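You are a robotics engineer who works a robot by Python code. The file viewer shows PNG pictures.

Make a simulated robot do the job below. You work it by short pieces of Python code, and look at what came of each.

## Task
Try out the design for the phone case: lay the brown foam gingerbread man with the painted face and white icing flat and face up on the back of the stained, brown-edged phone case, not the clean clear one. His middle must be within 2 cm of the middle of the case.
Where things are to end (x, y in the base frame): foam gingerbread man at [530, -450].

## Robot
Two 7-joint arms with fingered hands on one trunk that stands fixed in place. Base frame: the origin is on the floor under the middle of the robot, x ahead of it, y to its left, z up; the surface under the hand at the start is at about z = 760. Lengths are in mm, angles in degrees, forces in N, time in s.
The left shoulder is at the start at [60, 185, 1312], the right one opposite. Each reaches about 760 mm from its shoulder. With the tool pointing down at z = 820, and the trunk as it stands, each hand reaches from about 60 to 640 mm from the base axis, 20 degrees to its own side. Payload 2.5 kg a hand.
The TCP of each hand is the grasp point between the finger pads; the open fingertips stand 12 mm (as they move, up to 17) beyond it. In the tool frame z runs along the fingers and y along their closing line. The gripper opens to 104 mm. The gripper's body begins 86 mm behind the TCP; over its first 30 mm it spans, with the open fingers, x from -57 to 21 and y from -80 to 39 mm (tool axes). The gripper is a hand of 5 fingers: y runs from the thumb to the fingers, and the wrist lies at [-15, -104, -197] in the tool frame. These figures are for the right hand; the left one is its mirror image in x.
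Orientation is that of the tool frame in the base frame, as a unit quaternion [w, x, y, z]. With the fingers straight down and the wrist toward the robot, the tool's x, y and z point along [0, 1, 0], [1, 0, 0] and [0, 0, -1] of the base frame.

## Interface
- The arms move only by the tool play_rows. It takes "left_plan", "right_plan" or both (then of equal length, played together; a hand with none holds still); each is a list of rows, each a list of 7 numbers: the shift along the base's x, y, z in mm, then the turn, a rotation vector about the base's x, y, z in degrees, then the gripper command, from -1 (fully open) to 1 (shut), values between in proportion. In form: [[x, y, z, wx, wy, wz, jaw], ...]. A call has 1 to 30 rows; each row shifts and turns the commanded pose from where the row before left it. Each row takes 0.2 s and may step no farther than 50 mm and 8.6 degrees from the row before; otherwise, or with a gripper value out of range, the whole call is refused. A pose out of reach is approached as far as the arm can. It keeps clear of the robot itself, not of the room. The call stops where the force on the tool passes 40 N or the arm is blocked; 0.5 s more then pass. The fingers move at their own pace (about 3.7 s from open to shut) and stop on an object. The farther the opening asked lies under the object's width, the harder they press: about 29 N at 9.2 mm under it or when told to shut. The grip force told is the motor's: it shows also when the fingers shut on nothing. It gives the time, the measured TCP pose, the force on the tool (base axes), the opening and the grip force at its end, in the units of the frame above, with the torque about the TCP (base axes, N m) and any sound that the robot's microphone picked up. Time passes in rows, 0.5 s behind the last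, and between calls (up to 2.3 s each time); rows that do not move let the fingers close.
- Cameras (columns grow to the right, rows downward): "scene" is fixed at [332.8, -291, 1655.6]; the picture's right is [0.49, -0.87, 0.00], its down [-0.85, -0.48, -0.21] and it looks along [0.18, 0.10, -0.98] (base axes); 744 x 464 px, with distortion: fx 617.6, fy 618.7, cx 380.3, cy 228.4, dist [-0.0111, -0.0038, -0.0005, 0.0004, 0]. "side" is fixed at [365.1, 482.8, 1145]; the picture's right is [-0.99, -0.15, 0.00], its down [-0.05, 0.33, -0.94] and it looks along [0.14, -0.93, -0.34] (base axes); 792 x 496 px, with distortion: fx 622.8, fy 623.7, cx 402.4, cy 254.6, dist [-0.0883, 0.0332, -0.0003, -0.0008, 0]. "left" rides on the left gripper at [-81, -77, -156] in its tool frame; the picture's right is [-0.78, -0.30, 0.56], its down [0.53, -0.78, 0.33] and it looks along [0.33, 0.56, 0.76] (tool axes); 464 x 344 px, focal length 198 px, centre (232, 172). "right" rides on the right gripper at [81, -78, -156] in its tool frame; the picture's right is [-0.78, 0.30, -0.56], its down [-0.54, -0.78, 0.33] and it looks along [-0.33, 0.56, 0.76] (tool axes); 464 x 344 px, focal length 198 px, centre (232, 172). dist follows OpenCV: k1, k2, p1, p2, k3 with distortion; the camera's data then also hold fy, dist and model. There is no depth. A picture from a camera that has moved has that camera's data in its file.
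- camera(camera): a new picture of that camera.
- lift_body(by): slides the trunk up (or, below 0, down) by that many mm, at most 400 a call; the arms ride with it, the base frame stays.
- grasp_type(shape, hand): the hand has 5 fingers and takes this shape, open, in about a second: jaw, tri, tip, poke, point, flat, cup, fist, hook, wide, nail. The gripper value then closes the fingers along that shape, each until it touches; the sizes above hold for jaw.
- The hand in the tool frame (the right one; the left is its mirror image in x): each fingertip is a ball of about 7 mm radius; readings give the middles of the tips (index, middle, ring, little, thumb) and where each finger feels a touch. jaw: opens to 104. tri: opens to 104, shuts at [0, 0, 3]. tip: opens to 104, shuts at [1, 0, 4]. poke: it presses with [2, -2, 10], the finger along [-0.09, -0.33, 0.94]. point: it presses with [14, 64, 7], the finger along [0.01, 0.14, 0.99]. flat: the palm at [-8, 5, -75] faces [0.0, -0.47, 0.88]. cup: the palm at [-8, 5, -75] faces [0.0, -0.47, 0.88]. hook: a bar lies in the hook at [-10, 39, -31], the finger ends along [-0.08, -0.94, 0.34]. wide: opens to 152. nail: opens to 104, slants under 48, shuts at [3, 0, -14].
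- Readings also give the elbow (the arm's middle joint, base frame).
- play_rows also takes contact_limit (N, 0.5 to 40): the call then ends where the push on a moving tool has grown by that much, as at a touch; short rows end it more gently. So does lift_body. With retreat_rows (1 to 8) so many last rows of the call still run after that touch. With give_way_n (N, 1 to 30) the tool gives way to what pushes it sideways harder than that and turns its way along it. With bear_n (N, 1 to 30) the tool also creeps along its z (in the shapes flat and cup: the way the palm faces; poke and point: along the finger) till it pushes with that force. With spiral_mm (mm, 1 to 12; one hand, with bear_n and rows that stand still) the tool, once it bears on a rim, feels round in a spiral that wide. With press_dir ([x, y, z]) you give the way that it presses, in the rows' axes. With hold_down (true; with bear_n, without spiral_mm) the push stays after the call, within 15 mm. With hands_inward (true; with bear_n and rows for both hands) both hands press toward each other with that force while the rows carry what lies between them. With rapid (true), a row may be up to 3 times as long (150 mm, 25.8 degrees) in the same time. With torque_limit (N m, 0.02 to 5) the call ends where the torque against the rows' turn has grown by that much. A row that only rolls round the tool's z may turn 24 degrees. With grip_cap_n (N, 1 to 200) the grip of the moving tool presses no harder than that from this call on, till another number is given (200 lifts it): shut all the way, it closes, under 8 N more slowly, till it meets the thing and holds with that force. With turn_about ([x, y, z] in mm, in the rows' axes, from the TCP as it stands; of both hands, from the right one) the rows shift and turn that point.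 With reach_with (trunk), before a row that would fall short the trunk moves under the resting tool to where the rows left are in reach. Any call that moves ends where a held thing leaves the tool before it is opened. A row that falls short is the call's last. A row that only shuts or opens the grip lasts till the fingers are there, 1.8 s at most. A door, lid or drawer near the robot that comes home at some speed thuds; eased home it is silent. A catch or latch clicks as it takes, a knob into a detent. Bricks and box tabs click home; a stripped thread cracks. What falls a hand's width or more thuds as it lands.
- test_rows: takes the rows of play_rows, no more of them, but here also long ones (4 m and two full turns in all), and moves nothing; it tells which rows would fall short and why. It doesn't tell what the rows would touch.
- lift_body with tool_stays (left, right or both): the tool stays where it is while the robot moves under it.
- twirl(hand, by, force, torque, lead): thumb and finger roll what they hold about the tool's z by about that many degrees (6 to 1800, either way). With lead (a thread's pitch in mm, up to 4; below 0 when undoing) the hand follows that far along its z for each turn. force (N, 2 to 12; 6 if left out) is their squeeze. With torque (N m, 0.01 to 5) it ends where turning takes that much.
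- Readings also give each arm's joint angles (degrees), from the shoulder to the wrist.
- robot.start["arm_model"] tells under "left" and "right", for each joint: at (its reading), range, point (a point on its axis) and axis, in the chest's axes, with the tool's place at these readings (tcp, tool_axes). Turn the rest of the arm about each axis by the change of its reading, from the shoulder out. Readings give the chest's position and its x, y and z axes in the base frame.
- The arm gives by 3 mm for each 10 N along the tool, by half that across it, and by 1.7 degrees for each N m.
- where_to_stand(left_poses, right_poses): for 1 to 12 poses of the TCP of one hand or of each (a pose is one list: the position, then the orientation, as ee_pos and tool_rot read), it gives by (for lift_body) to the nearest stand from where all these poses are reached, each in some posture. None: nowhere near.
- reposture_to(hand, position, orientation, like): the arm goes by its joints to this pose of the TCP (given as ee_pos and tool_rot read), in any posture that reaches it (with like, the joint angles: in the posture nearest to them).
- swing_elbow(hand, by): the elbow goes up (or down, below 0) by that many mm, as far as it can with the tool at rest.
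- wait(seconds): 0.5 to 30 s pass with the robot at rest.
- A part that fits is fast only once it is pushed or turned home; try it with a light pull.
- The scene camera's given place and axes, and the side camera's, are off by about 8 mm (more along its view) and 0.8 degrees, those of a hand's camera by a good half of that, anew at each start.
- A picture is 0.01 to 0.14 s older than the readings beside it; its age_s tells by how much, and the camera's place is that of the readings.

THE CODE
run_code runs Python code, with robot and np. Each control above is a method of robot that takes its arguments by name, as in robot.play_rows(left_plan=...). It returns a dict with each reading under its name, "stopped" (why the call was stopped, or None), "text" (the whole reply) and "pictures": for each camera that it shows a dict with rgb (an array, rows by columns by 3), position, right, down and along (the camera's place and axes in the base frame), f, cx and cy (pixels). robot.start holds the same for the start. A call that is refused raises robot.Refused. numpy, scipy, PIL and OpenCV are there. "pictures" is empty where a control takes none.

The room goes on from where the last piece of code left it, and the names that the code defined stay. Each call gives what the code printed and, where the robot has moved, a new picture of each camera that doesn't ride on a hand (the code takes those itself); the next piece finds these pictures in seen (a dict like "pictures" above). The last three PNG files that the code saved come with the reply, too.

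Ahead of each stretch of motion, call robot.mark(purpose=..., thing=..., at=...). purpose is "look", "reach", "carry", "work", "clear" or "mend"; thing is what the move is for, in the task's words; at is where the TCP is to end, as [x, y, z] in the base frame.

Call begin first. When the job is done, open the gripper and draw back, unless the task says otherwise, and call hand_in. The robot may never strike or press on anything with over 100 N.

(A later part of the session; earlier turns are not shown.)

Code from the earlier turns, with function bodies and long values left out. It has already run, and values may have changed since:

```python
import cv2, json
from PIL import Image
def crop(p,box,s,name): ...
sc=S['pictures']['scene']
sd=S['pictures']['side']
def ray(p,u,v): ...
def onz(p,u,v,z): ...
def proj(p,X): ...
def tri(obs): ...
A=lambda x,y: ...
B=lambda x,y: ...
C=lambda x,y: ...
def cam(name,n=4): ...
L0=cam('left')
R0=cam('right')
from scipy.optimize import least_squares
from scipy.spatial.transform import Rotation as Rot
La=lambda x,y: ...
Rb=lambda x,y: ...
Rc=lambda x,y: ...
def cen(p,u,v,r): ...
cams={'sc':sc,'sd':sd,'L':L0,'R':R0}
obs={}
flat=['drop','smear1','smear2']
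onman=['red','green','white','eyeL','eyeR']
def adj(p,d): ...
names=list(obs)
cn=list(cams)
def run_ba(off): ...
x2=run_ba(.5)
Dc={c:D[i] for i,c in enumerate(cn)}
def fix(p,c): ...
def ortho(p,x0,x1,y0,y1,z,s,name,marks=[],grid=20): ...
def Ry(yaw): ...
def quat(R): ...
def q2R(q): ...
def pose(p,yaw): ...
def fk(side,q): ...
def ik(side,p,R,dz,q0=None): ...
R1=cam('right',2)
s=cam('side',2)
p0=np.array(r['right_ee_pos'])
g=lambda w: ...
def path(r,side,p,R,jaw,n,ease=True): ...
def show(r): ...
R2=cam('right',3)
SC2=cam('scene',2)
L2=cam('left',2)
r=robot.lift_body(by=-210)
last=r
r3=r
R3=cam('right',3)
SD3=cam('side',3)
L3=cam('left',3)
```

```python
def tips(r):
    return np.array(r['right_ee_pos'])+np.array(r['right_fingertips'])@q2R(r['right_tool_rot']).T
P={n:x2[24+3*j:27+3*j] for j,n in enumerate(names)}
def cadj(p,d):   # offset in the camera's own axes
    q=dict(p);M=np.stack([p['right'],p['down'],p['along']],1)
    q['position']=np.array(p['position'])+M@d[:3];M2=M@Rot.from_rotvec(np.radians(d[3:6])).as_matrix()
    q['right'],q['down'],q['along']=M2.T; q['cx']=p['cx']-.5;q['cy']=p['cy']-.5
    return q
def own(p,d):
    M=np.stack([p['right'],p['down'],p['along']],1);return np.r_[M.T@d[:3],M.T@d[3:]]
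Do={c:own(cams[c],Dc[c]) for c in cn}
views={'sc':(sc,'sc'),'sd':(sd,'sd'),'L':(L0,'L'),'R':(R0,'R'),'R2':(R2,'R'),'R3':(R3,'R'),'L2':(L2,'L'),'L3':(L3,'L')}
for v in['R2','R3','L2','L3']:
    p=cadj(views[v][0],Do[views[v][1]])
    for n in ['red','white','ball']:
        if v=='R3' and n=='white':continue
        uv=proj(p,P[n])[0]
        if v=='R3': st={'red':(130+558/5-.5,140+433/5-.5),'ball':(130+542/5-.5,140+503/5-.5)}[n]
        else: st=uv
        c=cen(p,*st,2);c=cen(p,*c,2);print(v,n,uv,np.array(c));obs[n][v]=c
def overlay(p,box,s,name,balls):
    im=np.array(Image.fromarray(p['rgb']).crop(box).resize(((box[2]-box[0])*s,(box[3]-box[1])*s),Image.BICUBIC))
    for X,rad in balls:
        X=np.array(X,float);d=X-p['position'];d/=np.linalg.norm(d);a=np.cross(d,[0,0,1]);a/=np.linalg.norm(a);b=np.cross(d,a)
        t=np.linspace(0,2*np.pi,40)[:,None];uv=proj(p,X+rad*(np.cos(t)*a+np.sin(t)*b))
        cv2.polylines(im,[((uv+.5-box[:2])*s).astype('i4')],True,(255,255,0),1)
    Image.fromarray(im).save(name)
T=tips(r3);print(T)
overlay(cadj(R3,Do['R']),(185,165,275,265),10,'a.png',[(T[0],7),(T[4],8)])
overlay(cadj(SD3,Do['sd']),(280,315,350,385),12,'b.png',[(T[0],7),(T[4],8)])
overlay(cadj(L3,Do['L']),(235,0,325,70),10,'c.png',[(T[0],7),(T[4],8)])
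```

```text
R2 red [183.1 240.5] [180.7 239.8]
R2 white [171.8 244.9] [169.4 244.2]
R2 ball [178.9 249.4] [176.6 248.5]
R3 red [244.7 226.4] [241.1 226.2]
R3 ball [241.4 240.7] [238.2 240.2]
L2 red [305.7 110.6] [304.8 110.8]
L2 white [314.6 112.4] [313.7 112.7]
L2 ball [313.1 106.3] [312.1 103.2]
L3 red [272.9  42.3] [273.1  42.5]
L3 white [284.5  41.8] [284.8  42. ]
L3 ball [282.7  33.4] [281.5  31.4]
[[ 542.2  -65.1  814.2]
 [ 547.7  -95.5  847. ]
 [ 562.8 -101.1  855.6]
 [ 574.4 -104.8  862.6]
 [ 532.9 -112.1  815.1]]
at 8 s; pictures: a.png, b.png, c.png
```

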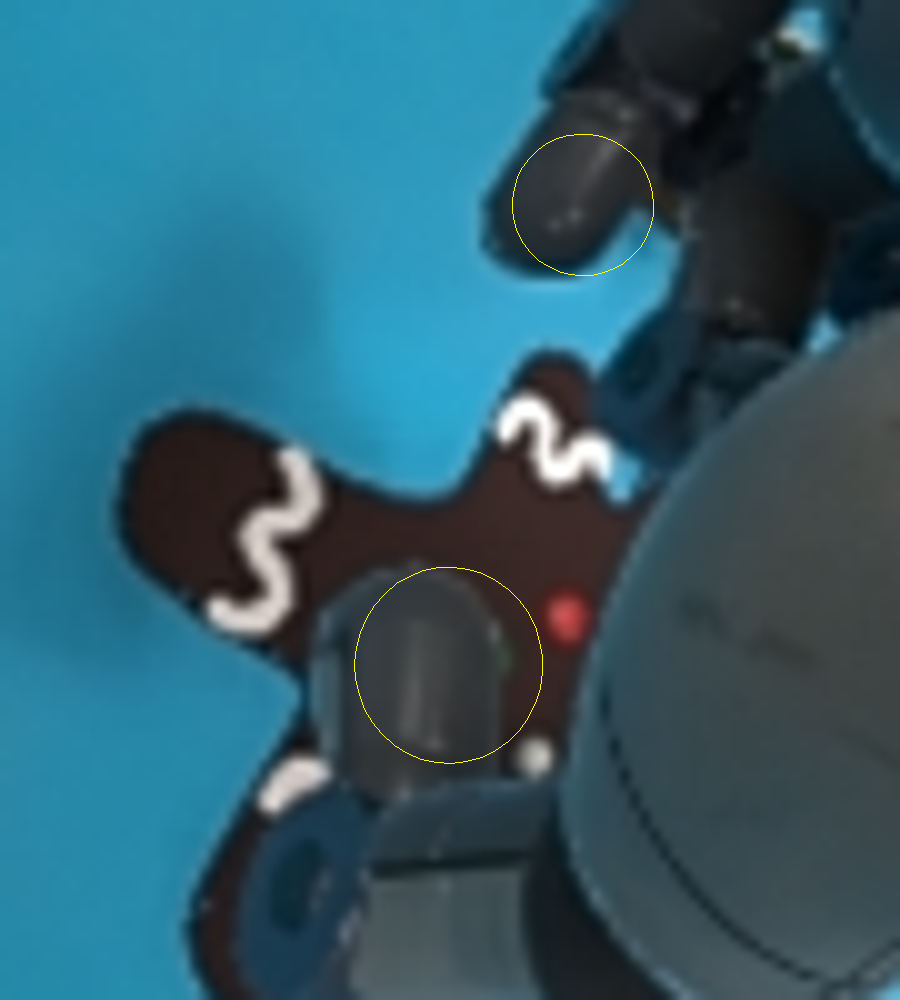

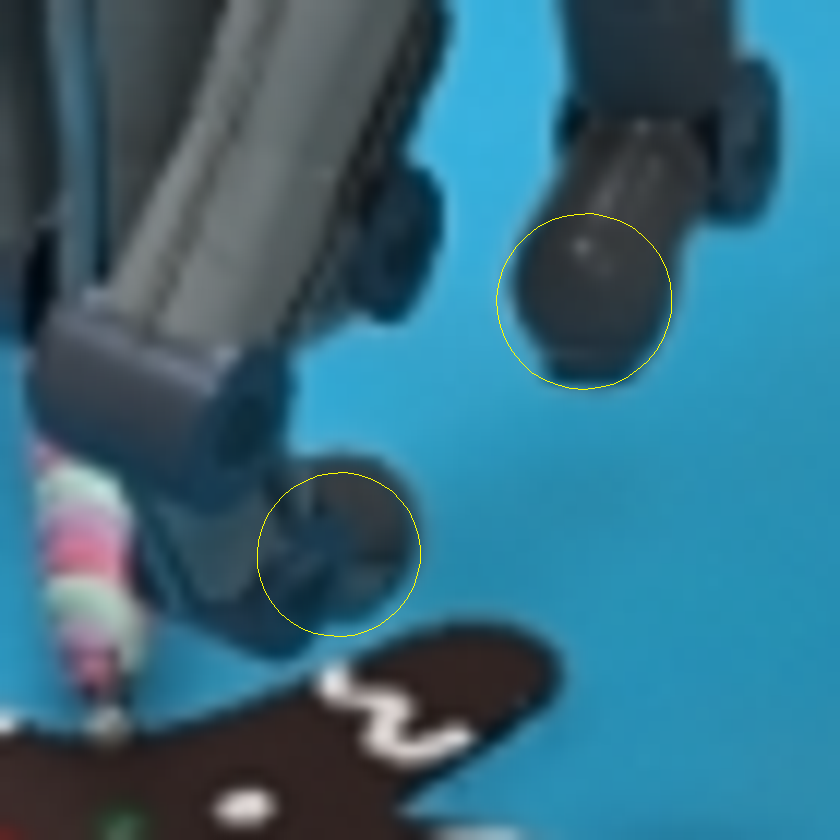

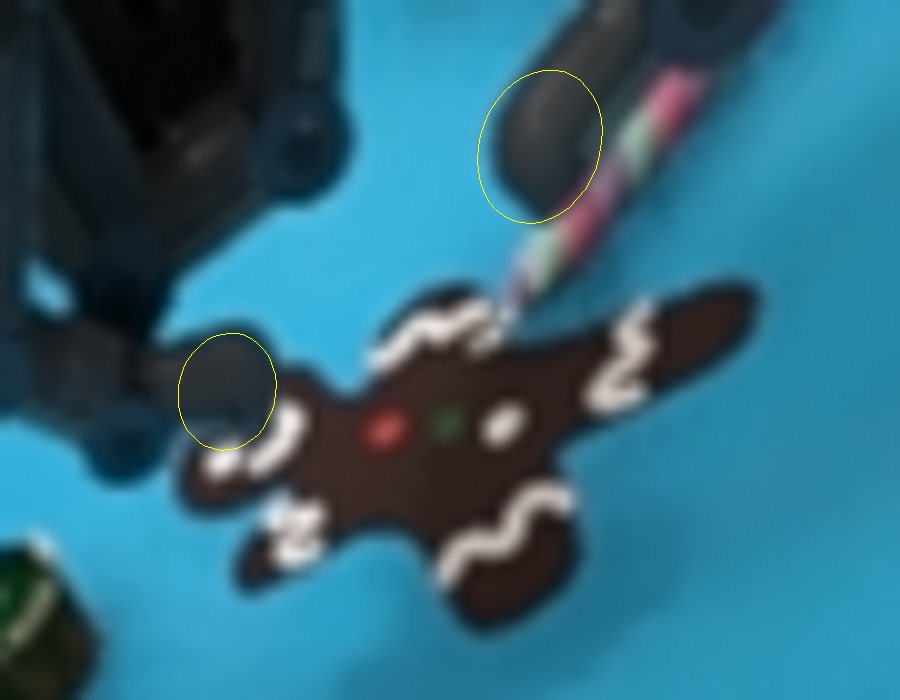

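```python
del obs['ball']['L2'],obs['ball']['L3']
views['sd3']=(SD3,'sd')
known=[('R3',T[0],(185+558/10-.5,165+208/10-.5)),('R3',T[4],(185+415/10-.5,165+655/10-.5)),
 ('sd3',T[0],(280+342/12-.5,315+533/12-.5)),('sd3',T[4],(280+594/12-.5,315+285/12-.5)),
 ('L3',T[0],(235+228/10-.5,378/10-.5)),('L3',T[4],(235+550/10-.5,140/10-.5))]
def res(x):
    D={c:x[6*i:6*i+6] for i,c in enumerate(cn)};Pp=x[24:-1].reshape(-1,3);z=x[-1];r=[]
    cc={v:cadj(p,D[c]) for v,(p,c) in views.items()}
    for c in cn:
        s=1 if c in('sc','sd') else .55
        r+=list(D[c][:3]/(np.array([5,5,9])*s))+list(D[c][3:]/(.5*s))
    for j,n in enumerate(names):
        for v,uv in obs[n].items(): r+=list((proj(cc[v],Pp[j])[0]-np.array(uv))/(1. if n in('toolend','redtop') else .4))
        if n in flat: r.append((Pp[j,2]-z)/.5)
        if n in onman: r.append((Pp[j,2]-z-2.7)/1.)
    for v,X,uv in known: r+=list((proj(cc[v],X)[0]-np.array(uv))/.6)
    return np.array(r)
s=least_squares(res,np.r_[np.concatenate([Do[c] for c in cn]),x2[24:]],loss='soft_l1');x3=s.x
print(s.cost,x3[-1]);print(x3[:24].reshape(-1,6))
Do={c:x3[6*i:6*i+6] for i,c in enumerate(cn)};P={n:x3[24+3*j:27+3*j] for j,n in enumerate(names)};print(P)
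zm=P['red'][2]
mk=[(*T[0][:2],7),(*T[4][:2],7)]
ortho(cadj(R3,Do['R']),500,620,-150,-40,zm,7,'a.png',mk,10)
ortho(cadj(sc,Do['sc']),500,620,-150,-40,zm,7,'b.png',mk,10)
a=ortho(cadj(SC2,Do['sc']),430,640,-540,-300,P['camhole'][2],4,'c.png')
```

```text
16.46222252614066 759.1783960115752
[[ -0.3  -1.5 -15.2   0.1  -0.2  -0.1]
 [  5.5   5.6   1.2  -0.4  -0.   -0.6]
 [  3.8   1.7   6.4  -0.1   0.6  -0.2]
 [  2.3  -3.9  -8.1   0.3   0.2  -0.2]]
{'red': array([586. , -89.5, 761.8]), 'green': array([575.7, -96.8, 761.8]), 'white': array([ 565.6, -102.1,  761.8]), 'eyeL': array([612.6, -67.3, 761.7]), 'eyeR': array([617.2, -76.5, 761.8]), 'ball': array([ 580.5, -107.7,  765.8]), 'toolend': array([ 620.4, -208.9,  766. ]), 'drop': array([ 524.1, -369.8,  759.2]), 'smear1': array([ 414. , -371.2,  759.3]), 'smear2': array([ 899.1, -261.8,  759.2]), 'redtop': array([ 772.8, -360.3,  854. ]), 'camhole': array([ 603.9, -424.8,  769.3])}
at 8 s; pictures: a.png, b.png, c.png
```

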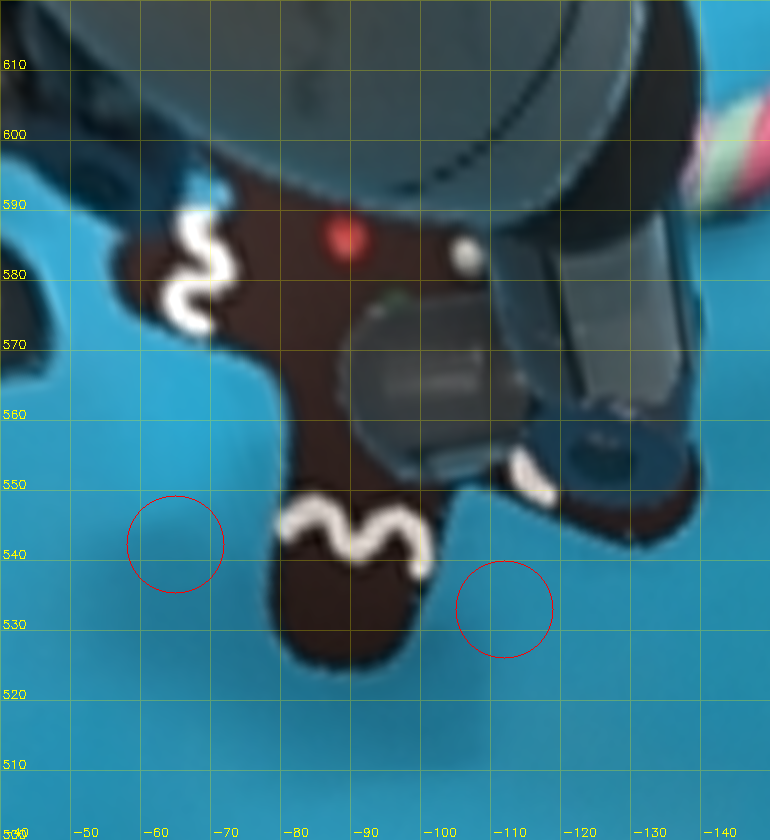

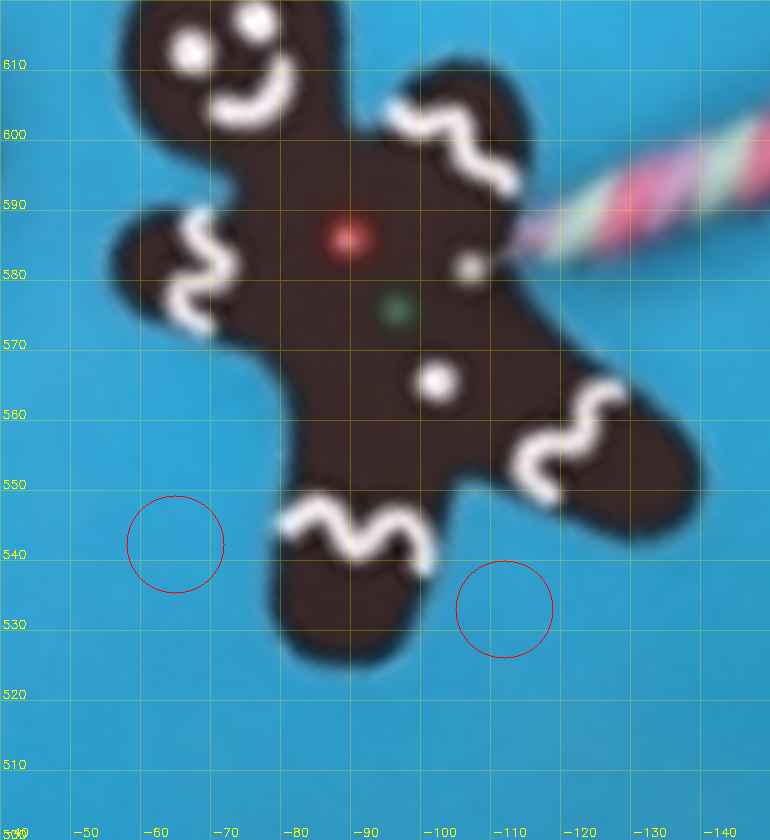

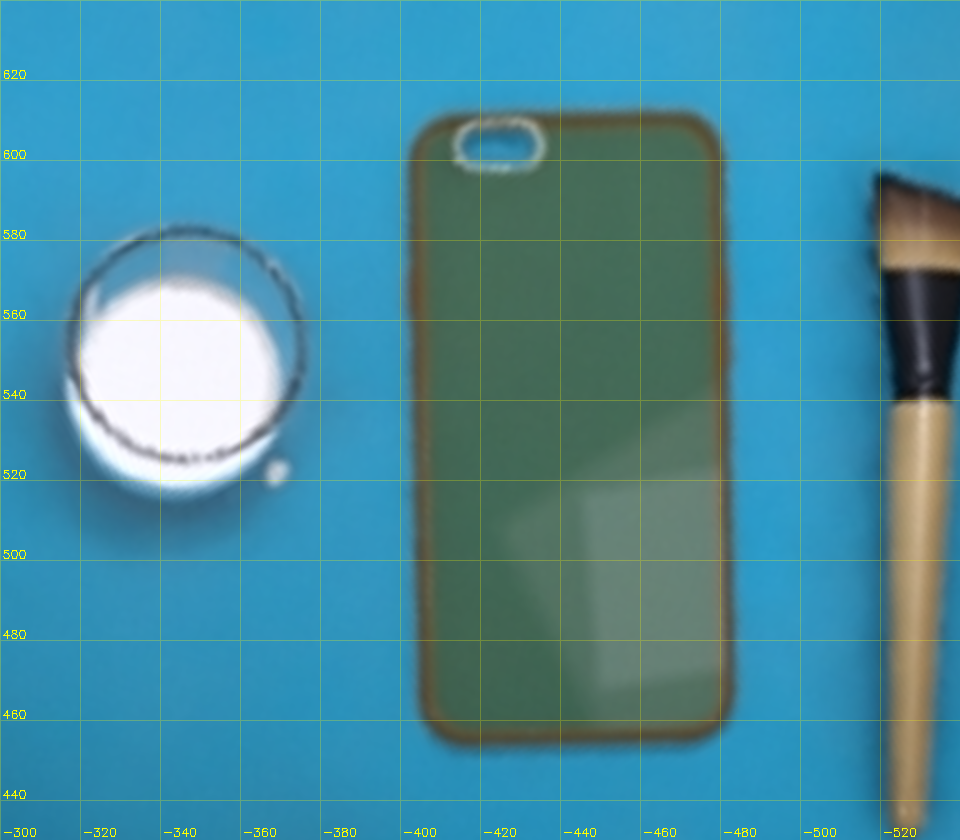

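```python
robot.mark(purpose="reach",thing="foam gingerbread man",at=[543,-91,753])
r=robot.play_rows(right_plan=path(last,'right',[543.0,-90.8,760],Ry(78),g(33),5));last=r;show(r)
def look(n=2):
    global Rn,Sn,Ln
    Rn=cadj(cam('right',n),Do['R']);Sn=cadj(cam('side',n),Do['sd']);Ln=cadj(cam('left',n),Do['L'])
def around(p,X,h,s,name):
    u,v=proj(p,X)[0].astype(int);crop(p,(u-h,v-h,u+h,v+h),s,name)
look();T=tips(r);print(T);mid=(T[0]+T[4])/2
around(Rn,mid,60,8,'a.png');around(Sn,mid+[15,0,0],60,8,'b.png');around(Ln,mid,40,11,'c.png')
```

```text
stopped None
clock: 9.0
left_ee_pos: [321.6, 53.7, 839.7]
left_elbow: [103.4, 193.0, 835.5]
right_ee_pos: [543.9, -92.0, 760.5]
right_tool_rot: [0.002, 0.102, 0.995, -0.001]
right_force: [-0.2, -0.8, 0.0]
right_ft_torque: [0.0, 0.02, -0.01]
right_opening: 32.5
right_grip_force: 0.0
right_shape: nail
right_fingertips: [[2.3, 23.9, -14.2], [-9.4, -4.6, -47.0], [-25.3, -6.8, -55.7], [-37.4, -8.0, -62.8], [1.4, -24.0, -15.1]]
right_joint angles: [55.3, 18.4, -42.6, 49.7, 76.7, -74.2, -66.2]
right_elbow: [283.5, -258.0, 964.1]
right joints allow a turn about the tool's z of: [160.0, -10.0]
trunk travel left (down, up): [-497.0, 443.0]
chest position: [0.4, 0.2, 1103.2]
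chest axes: [[1.0, 0.0, 0.0], [0.0, 1.0, 0.0], [0.0, 0.0, 1.0]]
[[ 546.4  -68.1  774.7]
 [ 552.   -98.3  807.5]
 [ 567.1 -103.7  816.3]
 [ 578.7 -107.3  823.5]
 [ 537.6 -115.2  775.6]]
at 9 s; pictures: scene, side, a.png, b.png, c.png
```

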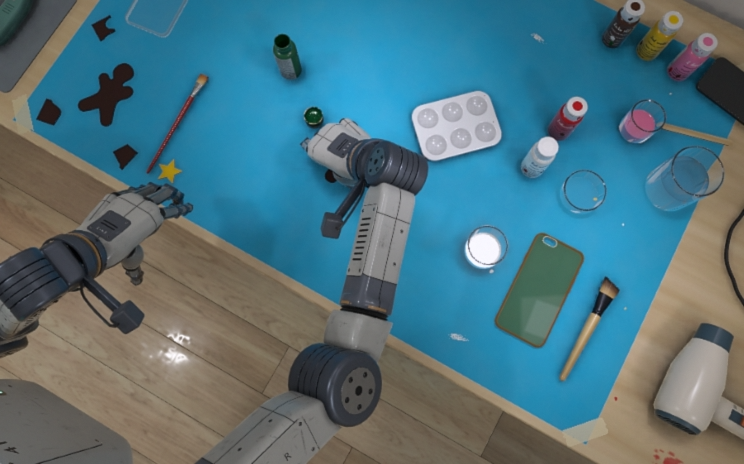

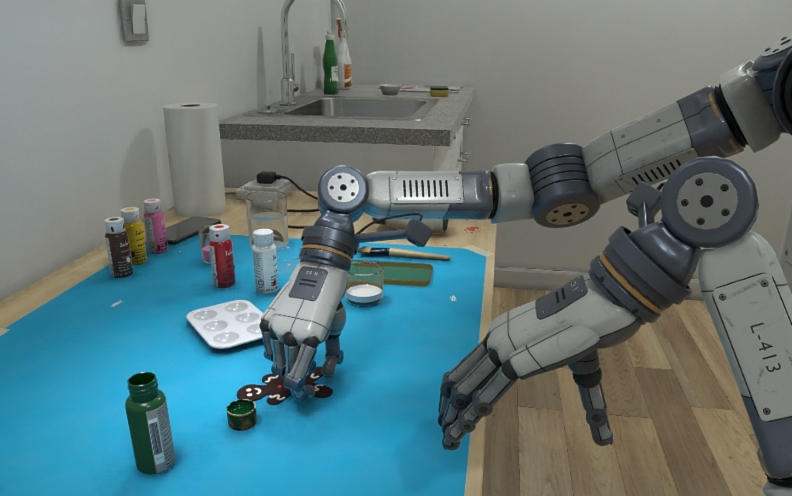

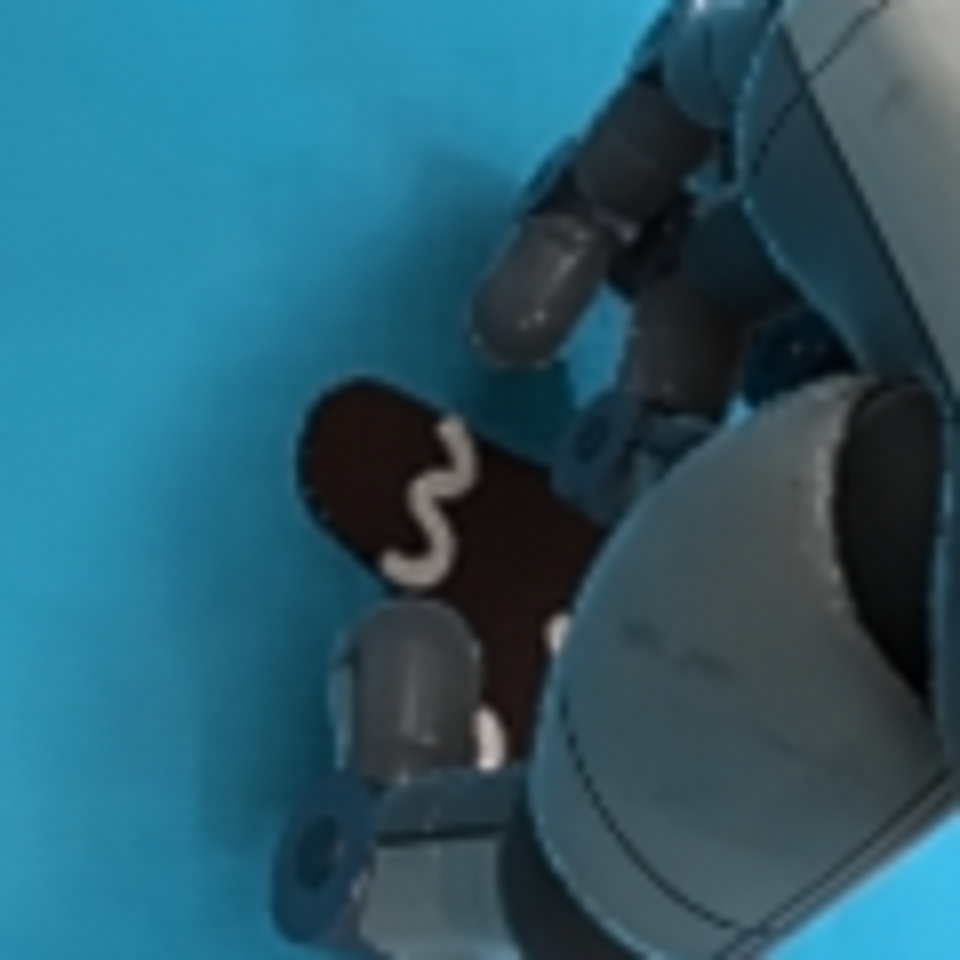

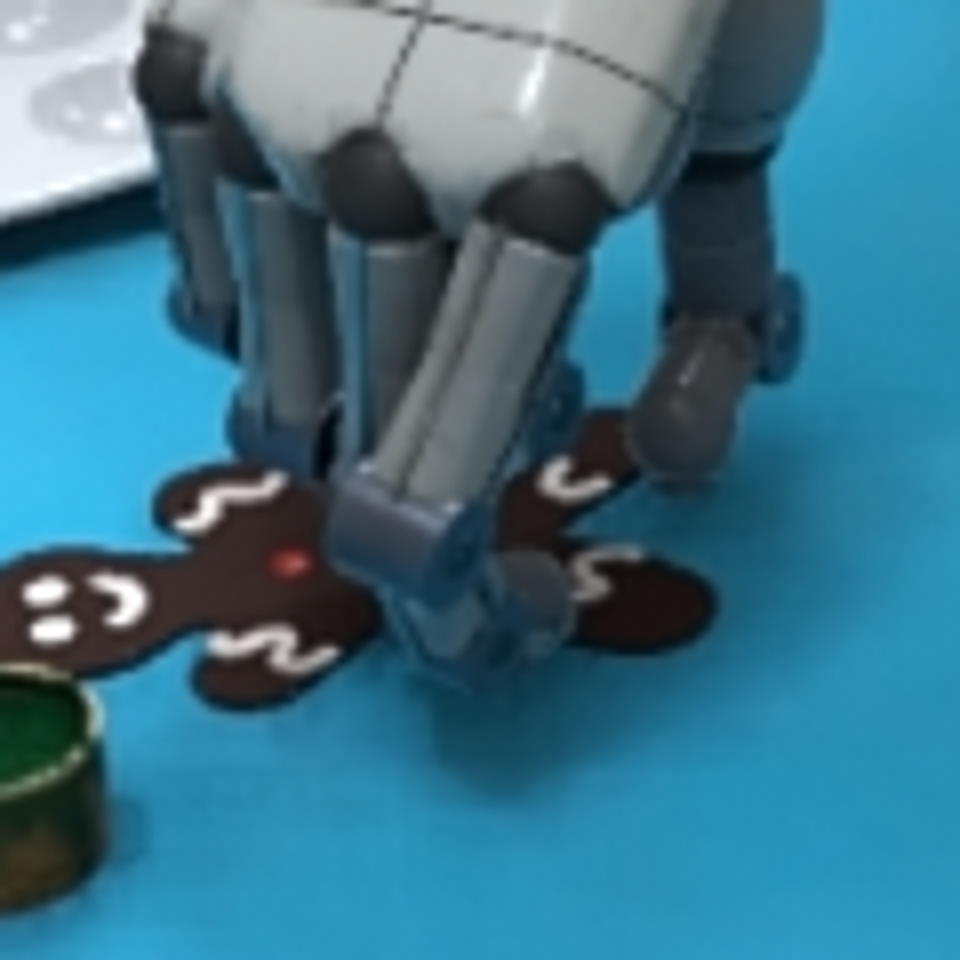

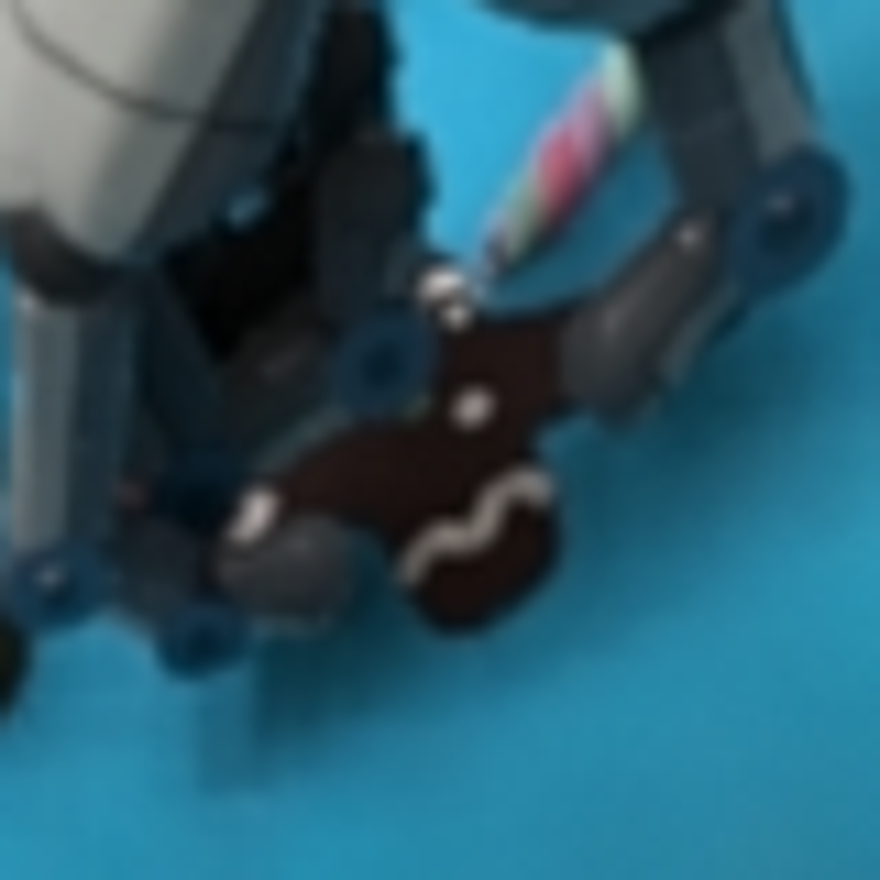

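```python
r=robot.play_rows(right_plan=[[0,0.5,-2.5,0,0,0,g(33)]]+[[0,0,0,0,0,0,g(33)]]*5,bear_n=3,grip_cap_n=5);last=r;show(r)
look();T=tips(r);print(T);mid=(T[0]+T[4])/2
around(Rn,mid,60,8,'a.png');around(Sn,mid+[15,0,0],60,8,'b.png');around(Ln,mid,40,11,'c.png')
```

```text
stopped None
clock: 10.6
left_ee_pos: [321.4, 53.7, 839.7]
left_elbow: [103.4, 193.0, 835.5]
right_ee_pos: [543.2, -88.9, 753.3]
right_tool_rot: [0.005, 0.101, 0.995, 0.0]
right_force: [-0.3, -0.2, 3.8]
right_mean force: [0.03, -0.1, 1.55]
right_ft_torque: [0.04, 0.0, -0.01]
right_opening: 32.8
right_grip_force: 0.0
right_shape: nail
right_fingertips: [[1.7, 23.4, -14.2], [-9.4, -4.6, -47.0], [-25.3, -6.8, -55.7], [-37.4, -8.0, -62.8], [1.4, -24.0, -15.1]]
right_touch: [[6.0, 19.1, -6.9], -, -, -, [1.8, -23.6, -7.1]]
right_joint angles: [54.9, 17.9, -42.5, 48.6, 76.6, -73.3, -67.2]
right_elbow: [284.4, -254.5, 962.9]
right joints allow a turn about the tool's z of: [160.0, -10.0]
trunk travel left (down, up): [-497.0, 443.0]
chest position: [0.1, 0.2, 1103.3]
chest axes: [[1.0, 0.0, 0.0004], [0.0, 1.0, 0.0], [-0.0004, 0.0, 1.0]]
[[ 546.1  -65.6  767.5]
 [ 551.   -95.2  800.4]
 [ 566.1 -100.6  809.2]
 [ 577.6 -104.2  816.5]
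 [ 536.9 -112.1  768.4]]
at 11 s; pictures: scene, side, a.png, b.png, c.png
```

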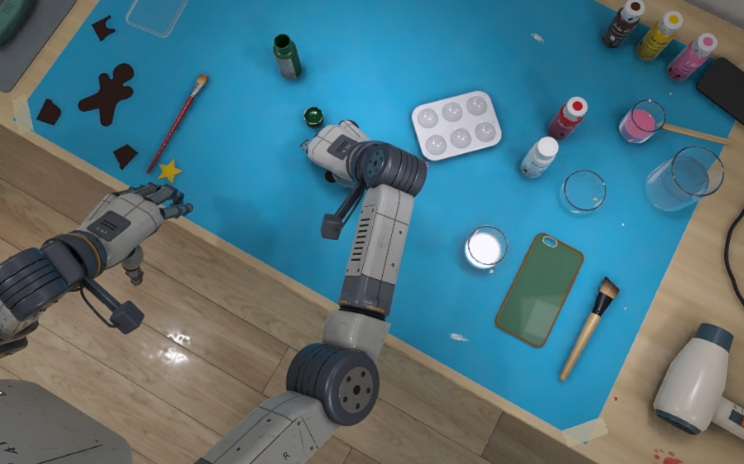

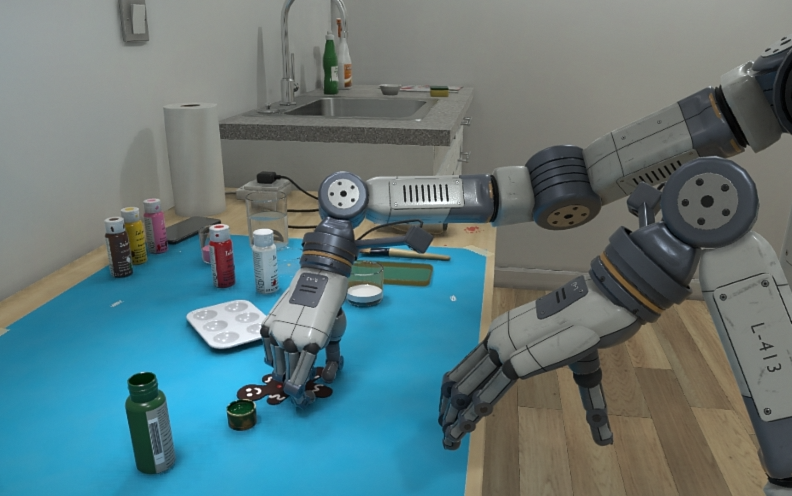

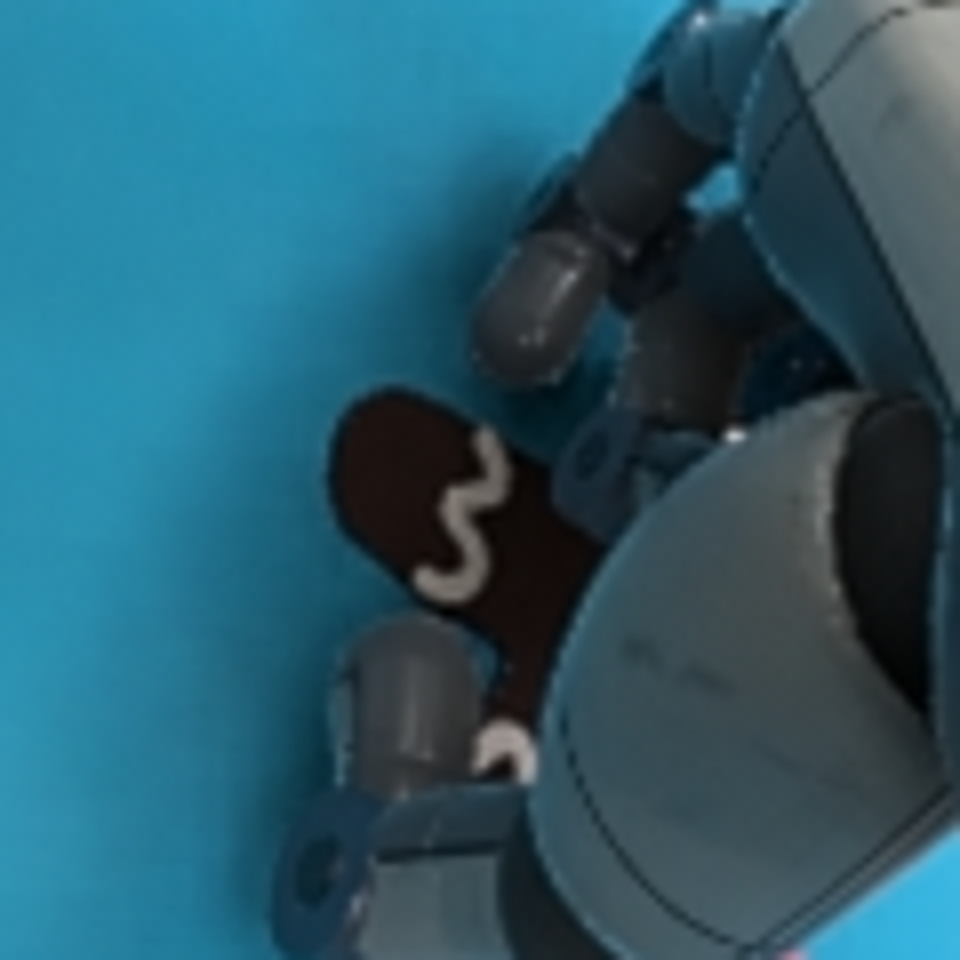

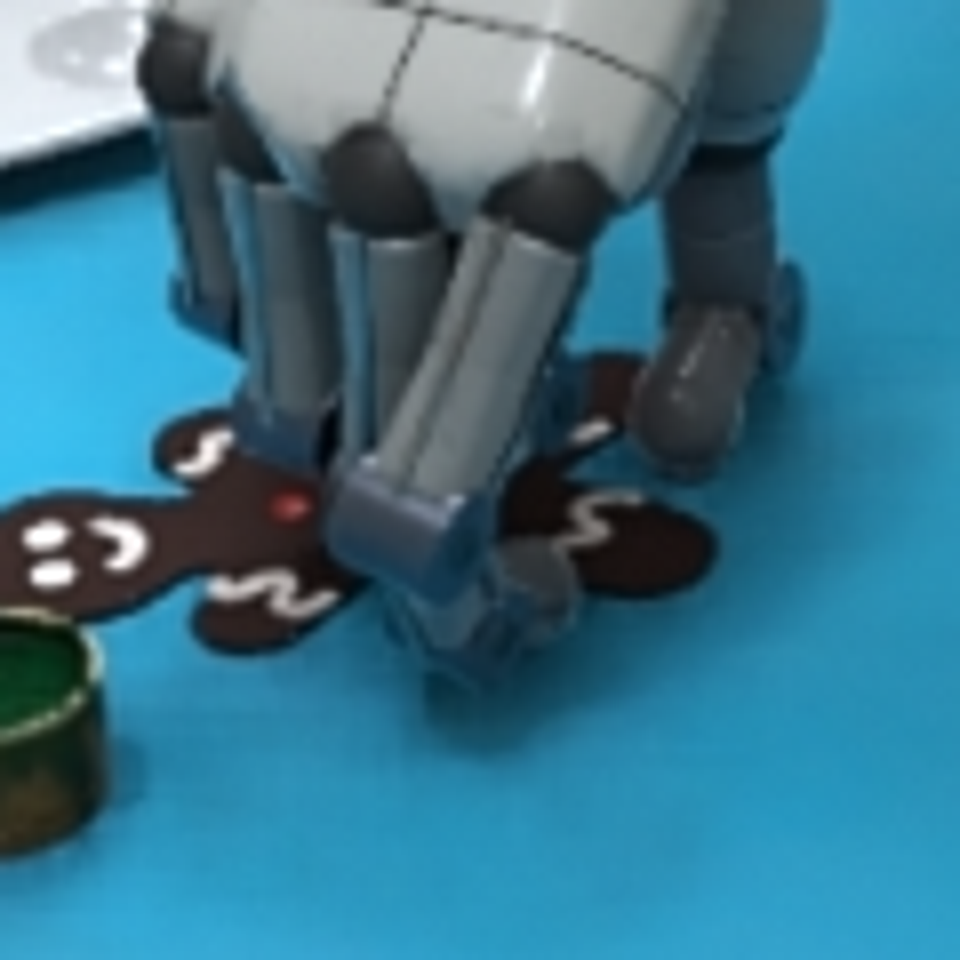

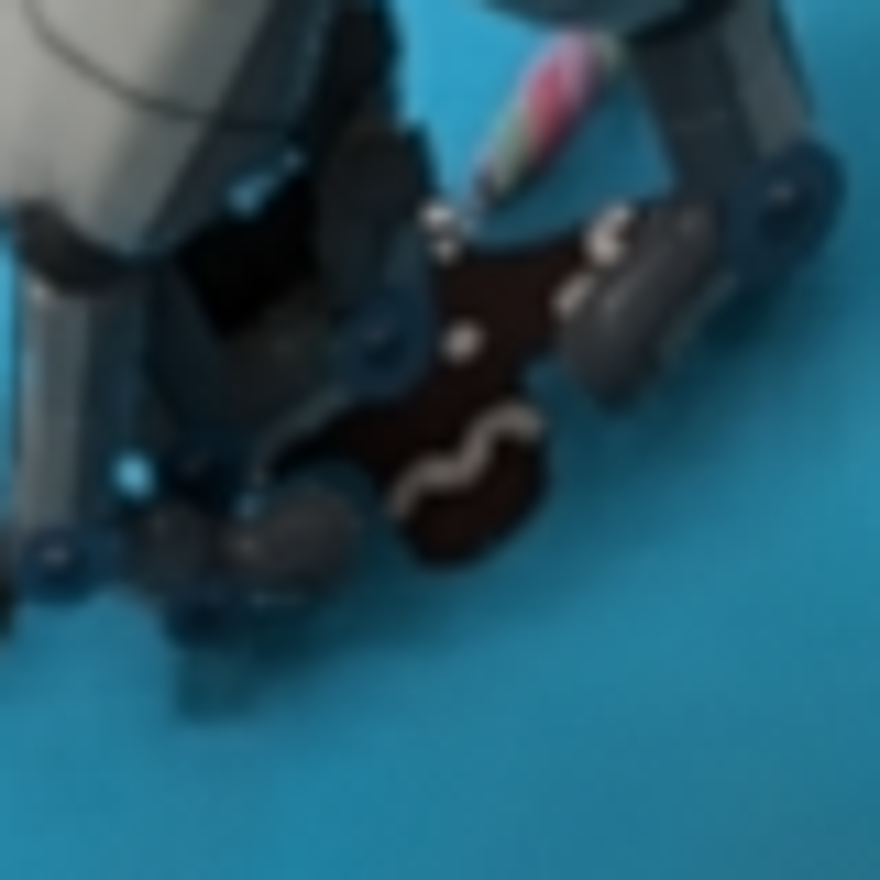

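```python
r=robot.play_rows(right_plan=[[0,0,0,0,0,0,1]]*3,bear_n=3,grip_cap_n=5);last=r;show(r)
look();T=tips(r);print(T);mid=(T[0]+T[4])/2
around(Rn,mid,60,8,'a.png');around(Sn,mid+[25,0,0],60,8,'b.png');around(Ln,mid,40,11,'c.png')
```

```text
stopped None
clock: 12.5
left_ee_pos: [321.5, 53.6, 839.6]
left_elbow: [105.8, 190.1, 835.3]
right_ee_pos: [544.9, -91.2, 753.6]
right_tool_rot: [0.004, 0.101, 0.995, -0.001]
right_force: [0.7, -1.1, 2.9]
right_mean force: [0.15, -1.41, 3.74]
right_ft_torque: [0.0, 0.0, -0.02]
right_opening: 18.1
right_grip_force: 4.8
right_shape: nail
right_fingertips: [[3.1, 16.1, -13.1], [-9.4, -4.9, -55.1], [-24.6, -6.7, -61.7], [-36.0, -7.3, -67.8], [2.7, -19.0, -14.8]]
right_touch: [[0.1, 11.3, -7.2], -, -, -, [-0.8, -12.6, -7.5]]
right_joint angles: [54.9, 18.0, -42.5, 48.9, 76.5, -73.5, -67.0]
right_elbow: [283.2, -256.4, 969.2]
right joints allow a turn about the tool's z of: [160.0, -10.0]
trunk travel left (down, up): [-497.0, 443.0]
chest position: [0.2, 0.2, 1103.2]
chest axes: [[1.0, 0.0, 0.0002], [0.0, 1.0, 0.0], [-0.0002, 0.0, 1.0]]
[[ 545.   -74.8  766.7]
 [ 552.7  -97.7  808.8]
 [ 567.2 -102.5  815.5]
 [ 578.2 -105.4  821.7]
 [ 538.3 -109.2  768.4]]
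at 13 s; pictures: scene, side, a.png, b.png, c.png
```

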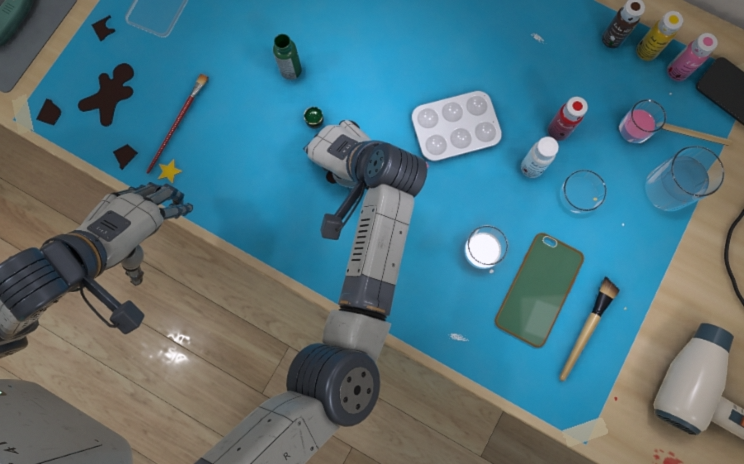

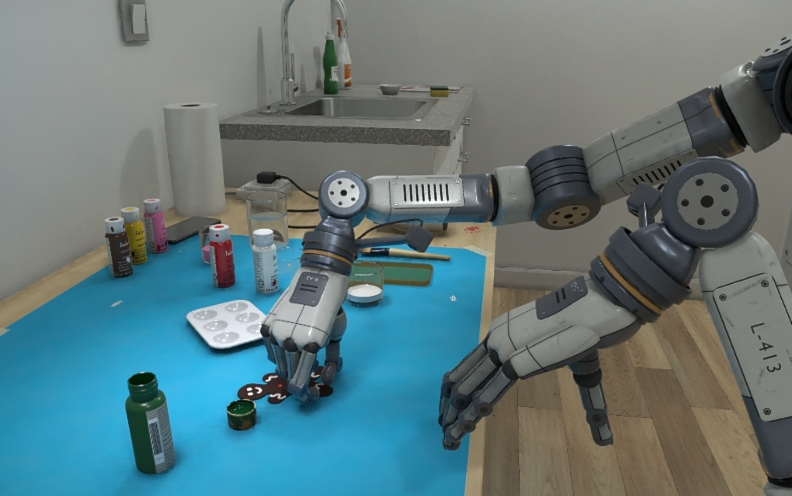

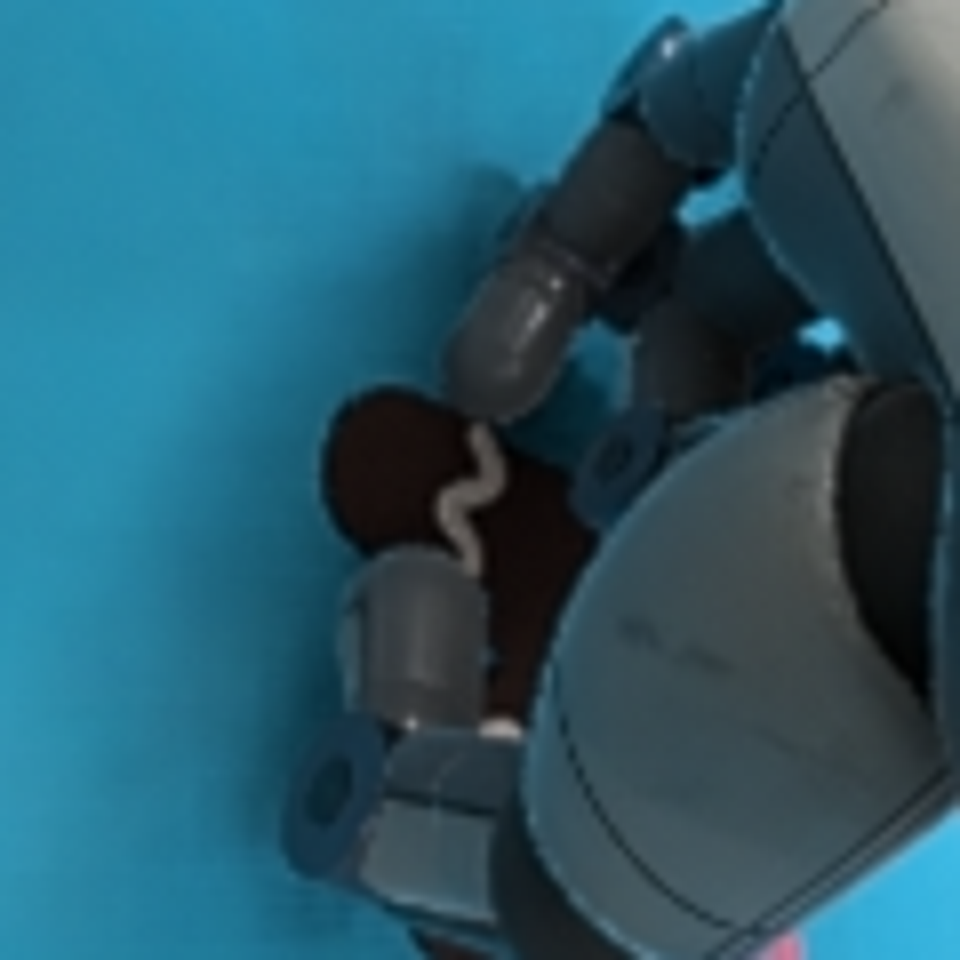

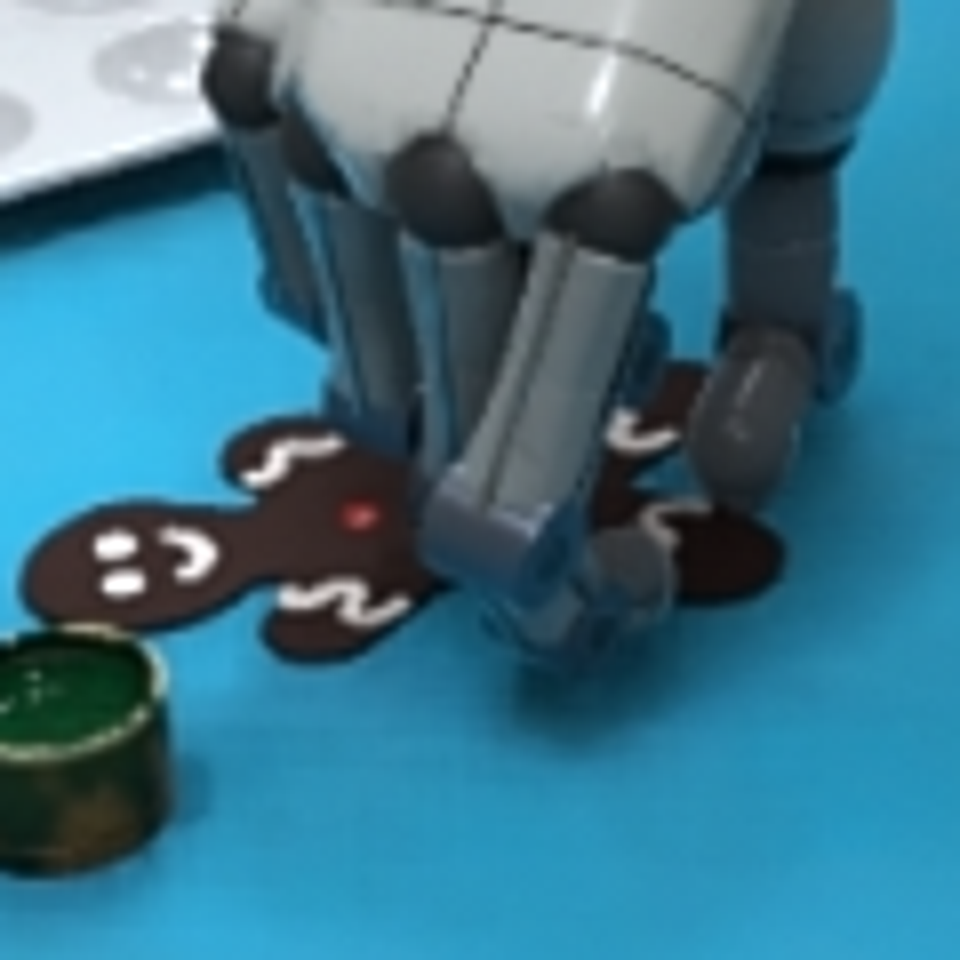

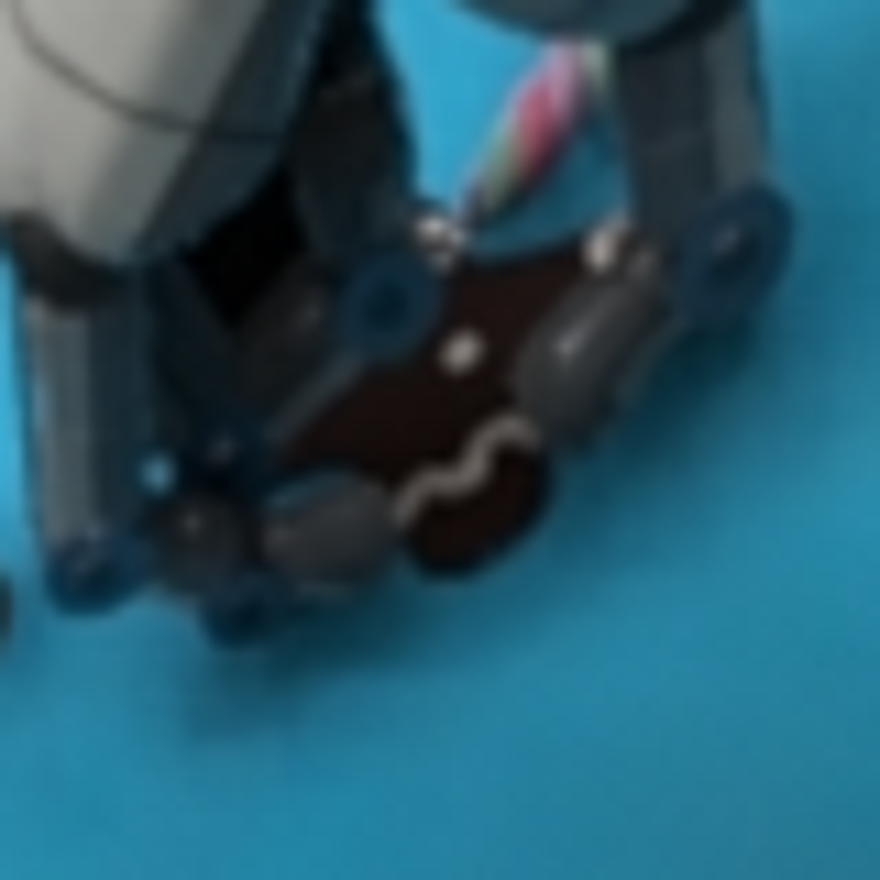

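```python
rg=last
robot.mark(purpose="carry",thing="foam gingerbread man",at=[505,-426,763])
rows=[[0,0,1.5,0,0,0,1],[-1,3,0.3,0,0,0,1],[-1.5,4.5,0,0,0,0,1],[-1.5,4,0.7,0,0,0,1],[-0.5,1,3,0,0,0,1],[0,0,7,0,0,0,1],[0,0,8,0,0,0,1],[0,0,8,0,0,0,1]]
r=robot.play_rows(right_plan=rows);last=r;show(r)
look();T=tips(r);print(T);mid=(T[0]+T[4])/2
around(Rn,mid,80,6,'a.png');around(Sn,mid+[25,0,-10],60,8,'b.png');around(Ln,mid+[0,0,-20],45,10,'c.png')
```

```text
stopped None
clock: 14.5
left_ee_pos: [321.7, 53.5, 839.6]
left_elbow: [104.1, 191.0, 837.3]
right_ee_pos: [538.6, -77.5, 780.7]
right_tool_rot: [0.004, 0.101, 0.995, -0.001]
right_force: [-0.6, 0.6, -0.4]
right_ft_torque: [0.02, -0.01, 0.01]
right_opening: 17.6
right_grip_force: 4.3
right_shape: nail
right_fingertips: [[3.1, 16.1, -13.1], [-9.4, -2.5, -57.7], [-24.9, -5.4, -64.0], [-36.9, -6.4, -68.7], [1.0, -17.8, -13.6]]
right_touch: [[-1.4, 10.2, -6.1], -, -, -, [-2.3, -13.6, -7.4]]
right_joint angles: [55.5, 18.9, -42.6, 55.8, 75.5, -75.9, -60.5]
right_elbow: [280.7, -260.1, 967.4]
right joints allow a turn about the tool's z of: [170.0, -20.0]
trunk travel left (down, up): [-497.0, 443.0]
chest position: [0.4, 0.2, 1103.2]
chest axes: [[1.0, 0.0, 0.0], [0.0, 1.0, 0.0], [0.0, 0.0, 1.0]]
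[[538.7 -61.1 793.8]
 [546.9 -81.7 838.5]
 [561.4 -87.6 844.9]
 [572.9 -91.  849.7]
 [533.9 -94.7 794.3]]
at 15 s; pictures: scene, side, a.png, b.png, c.png
```

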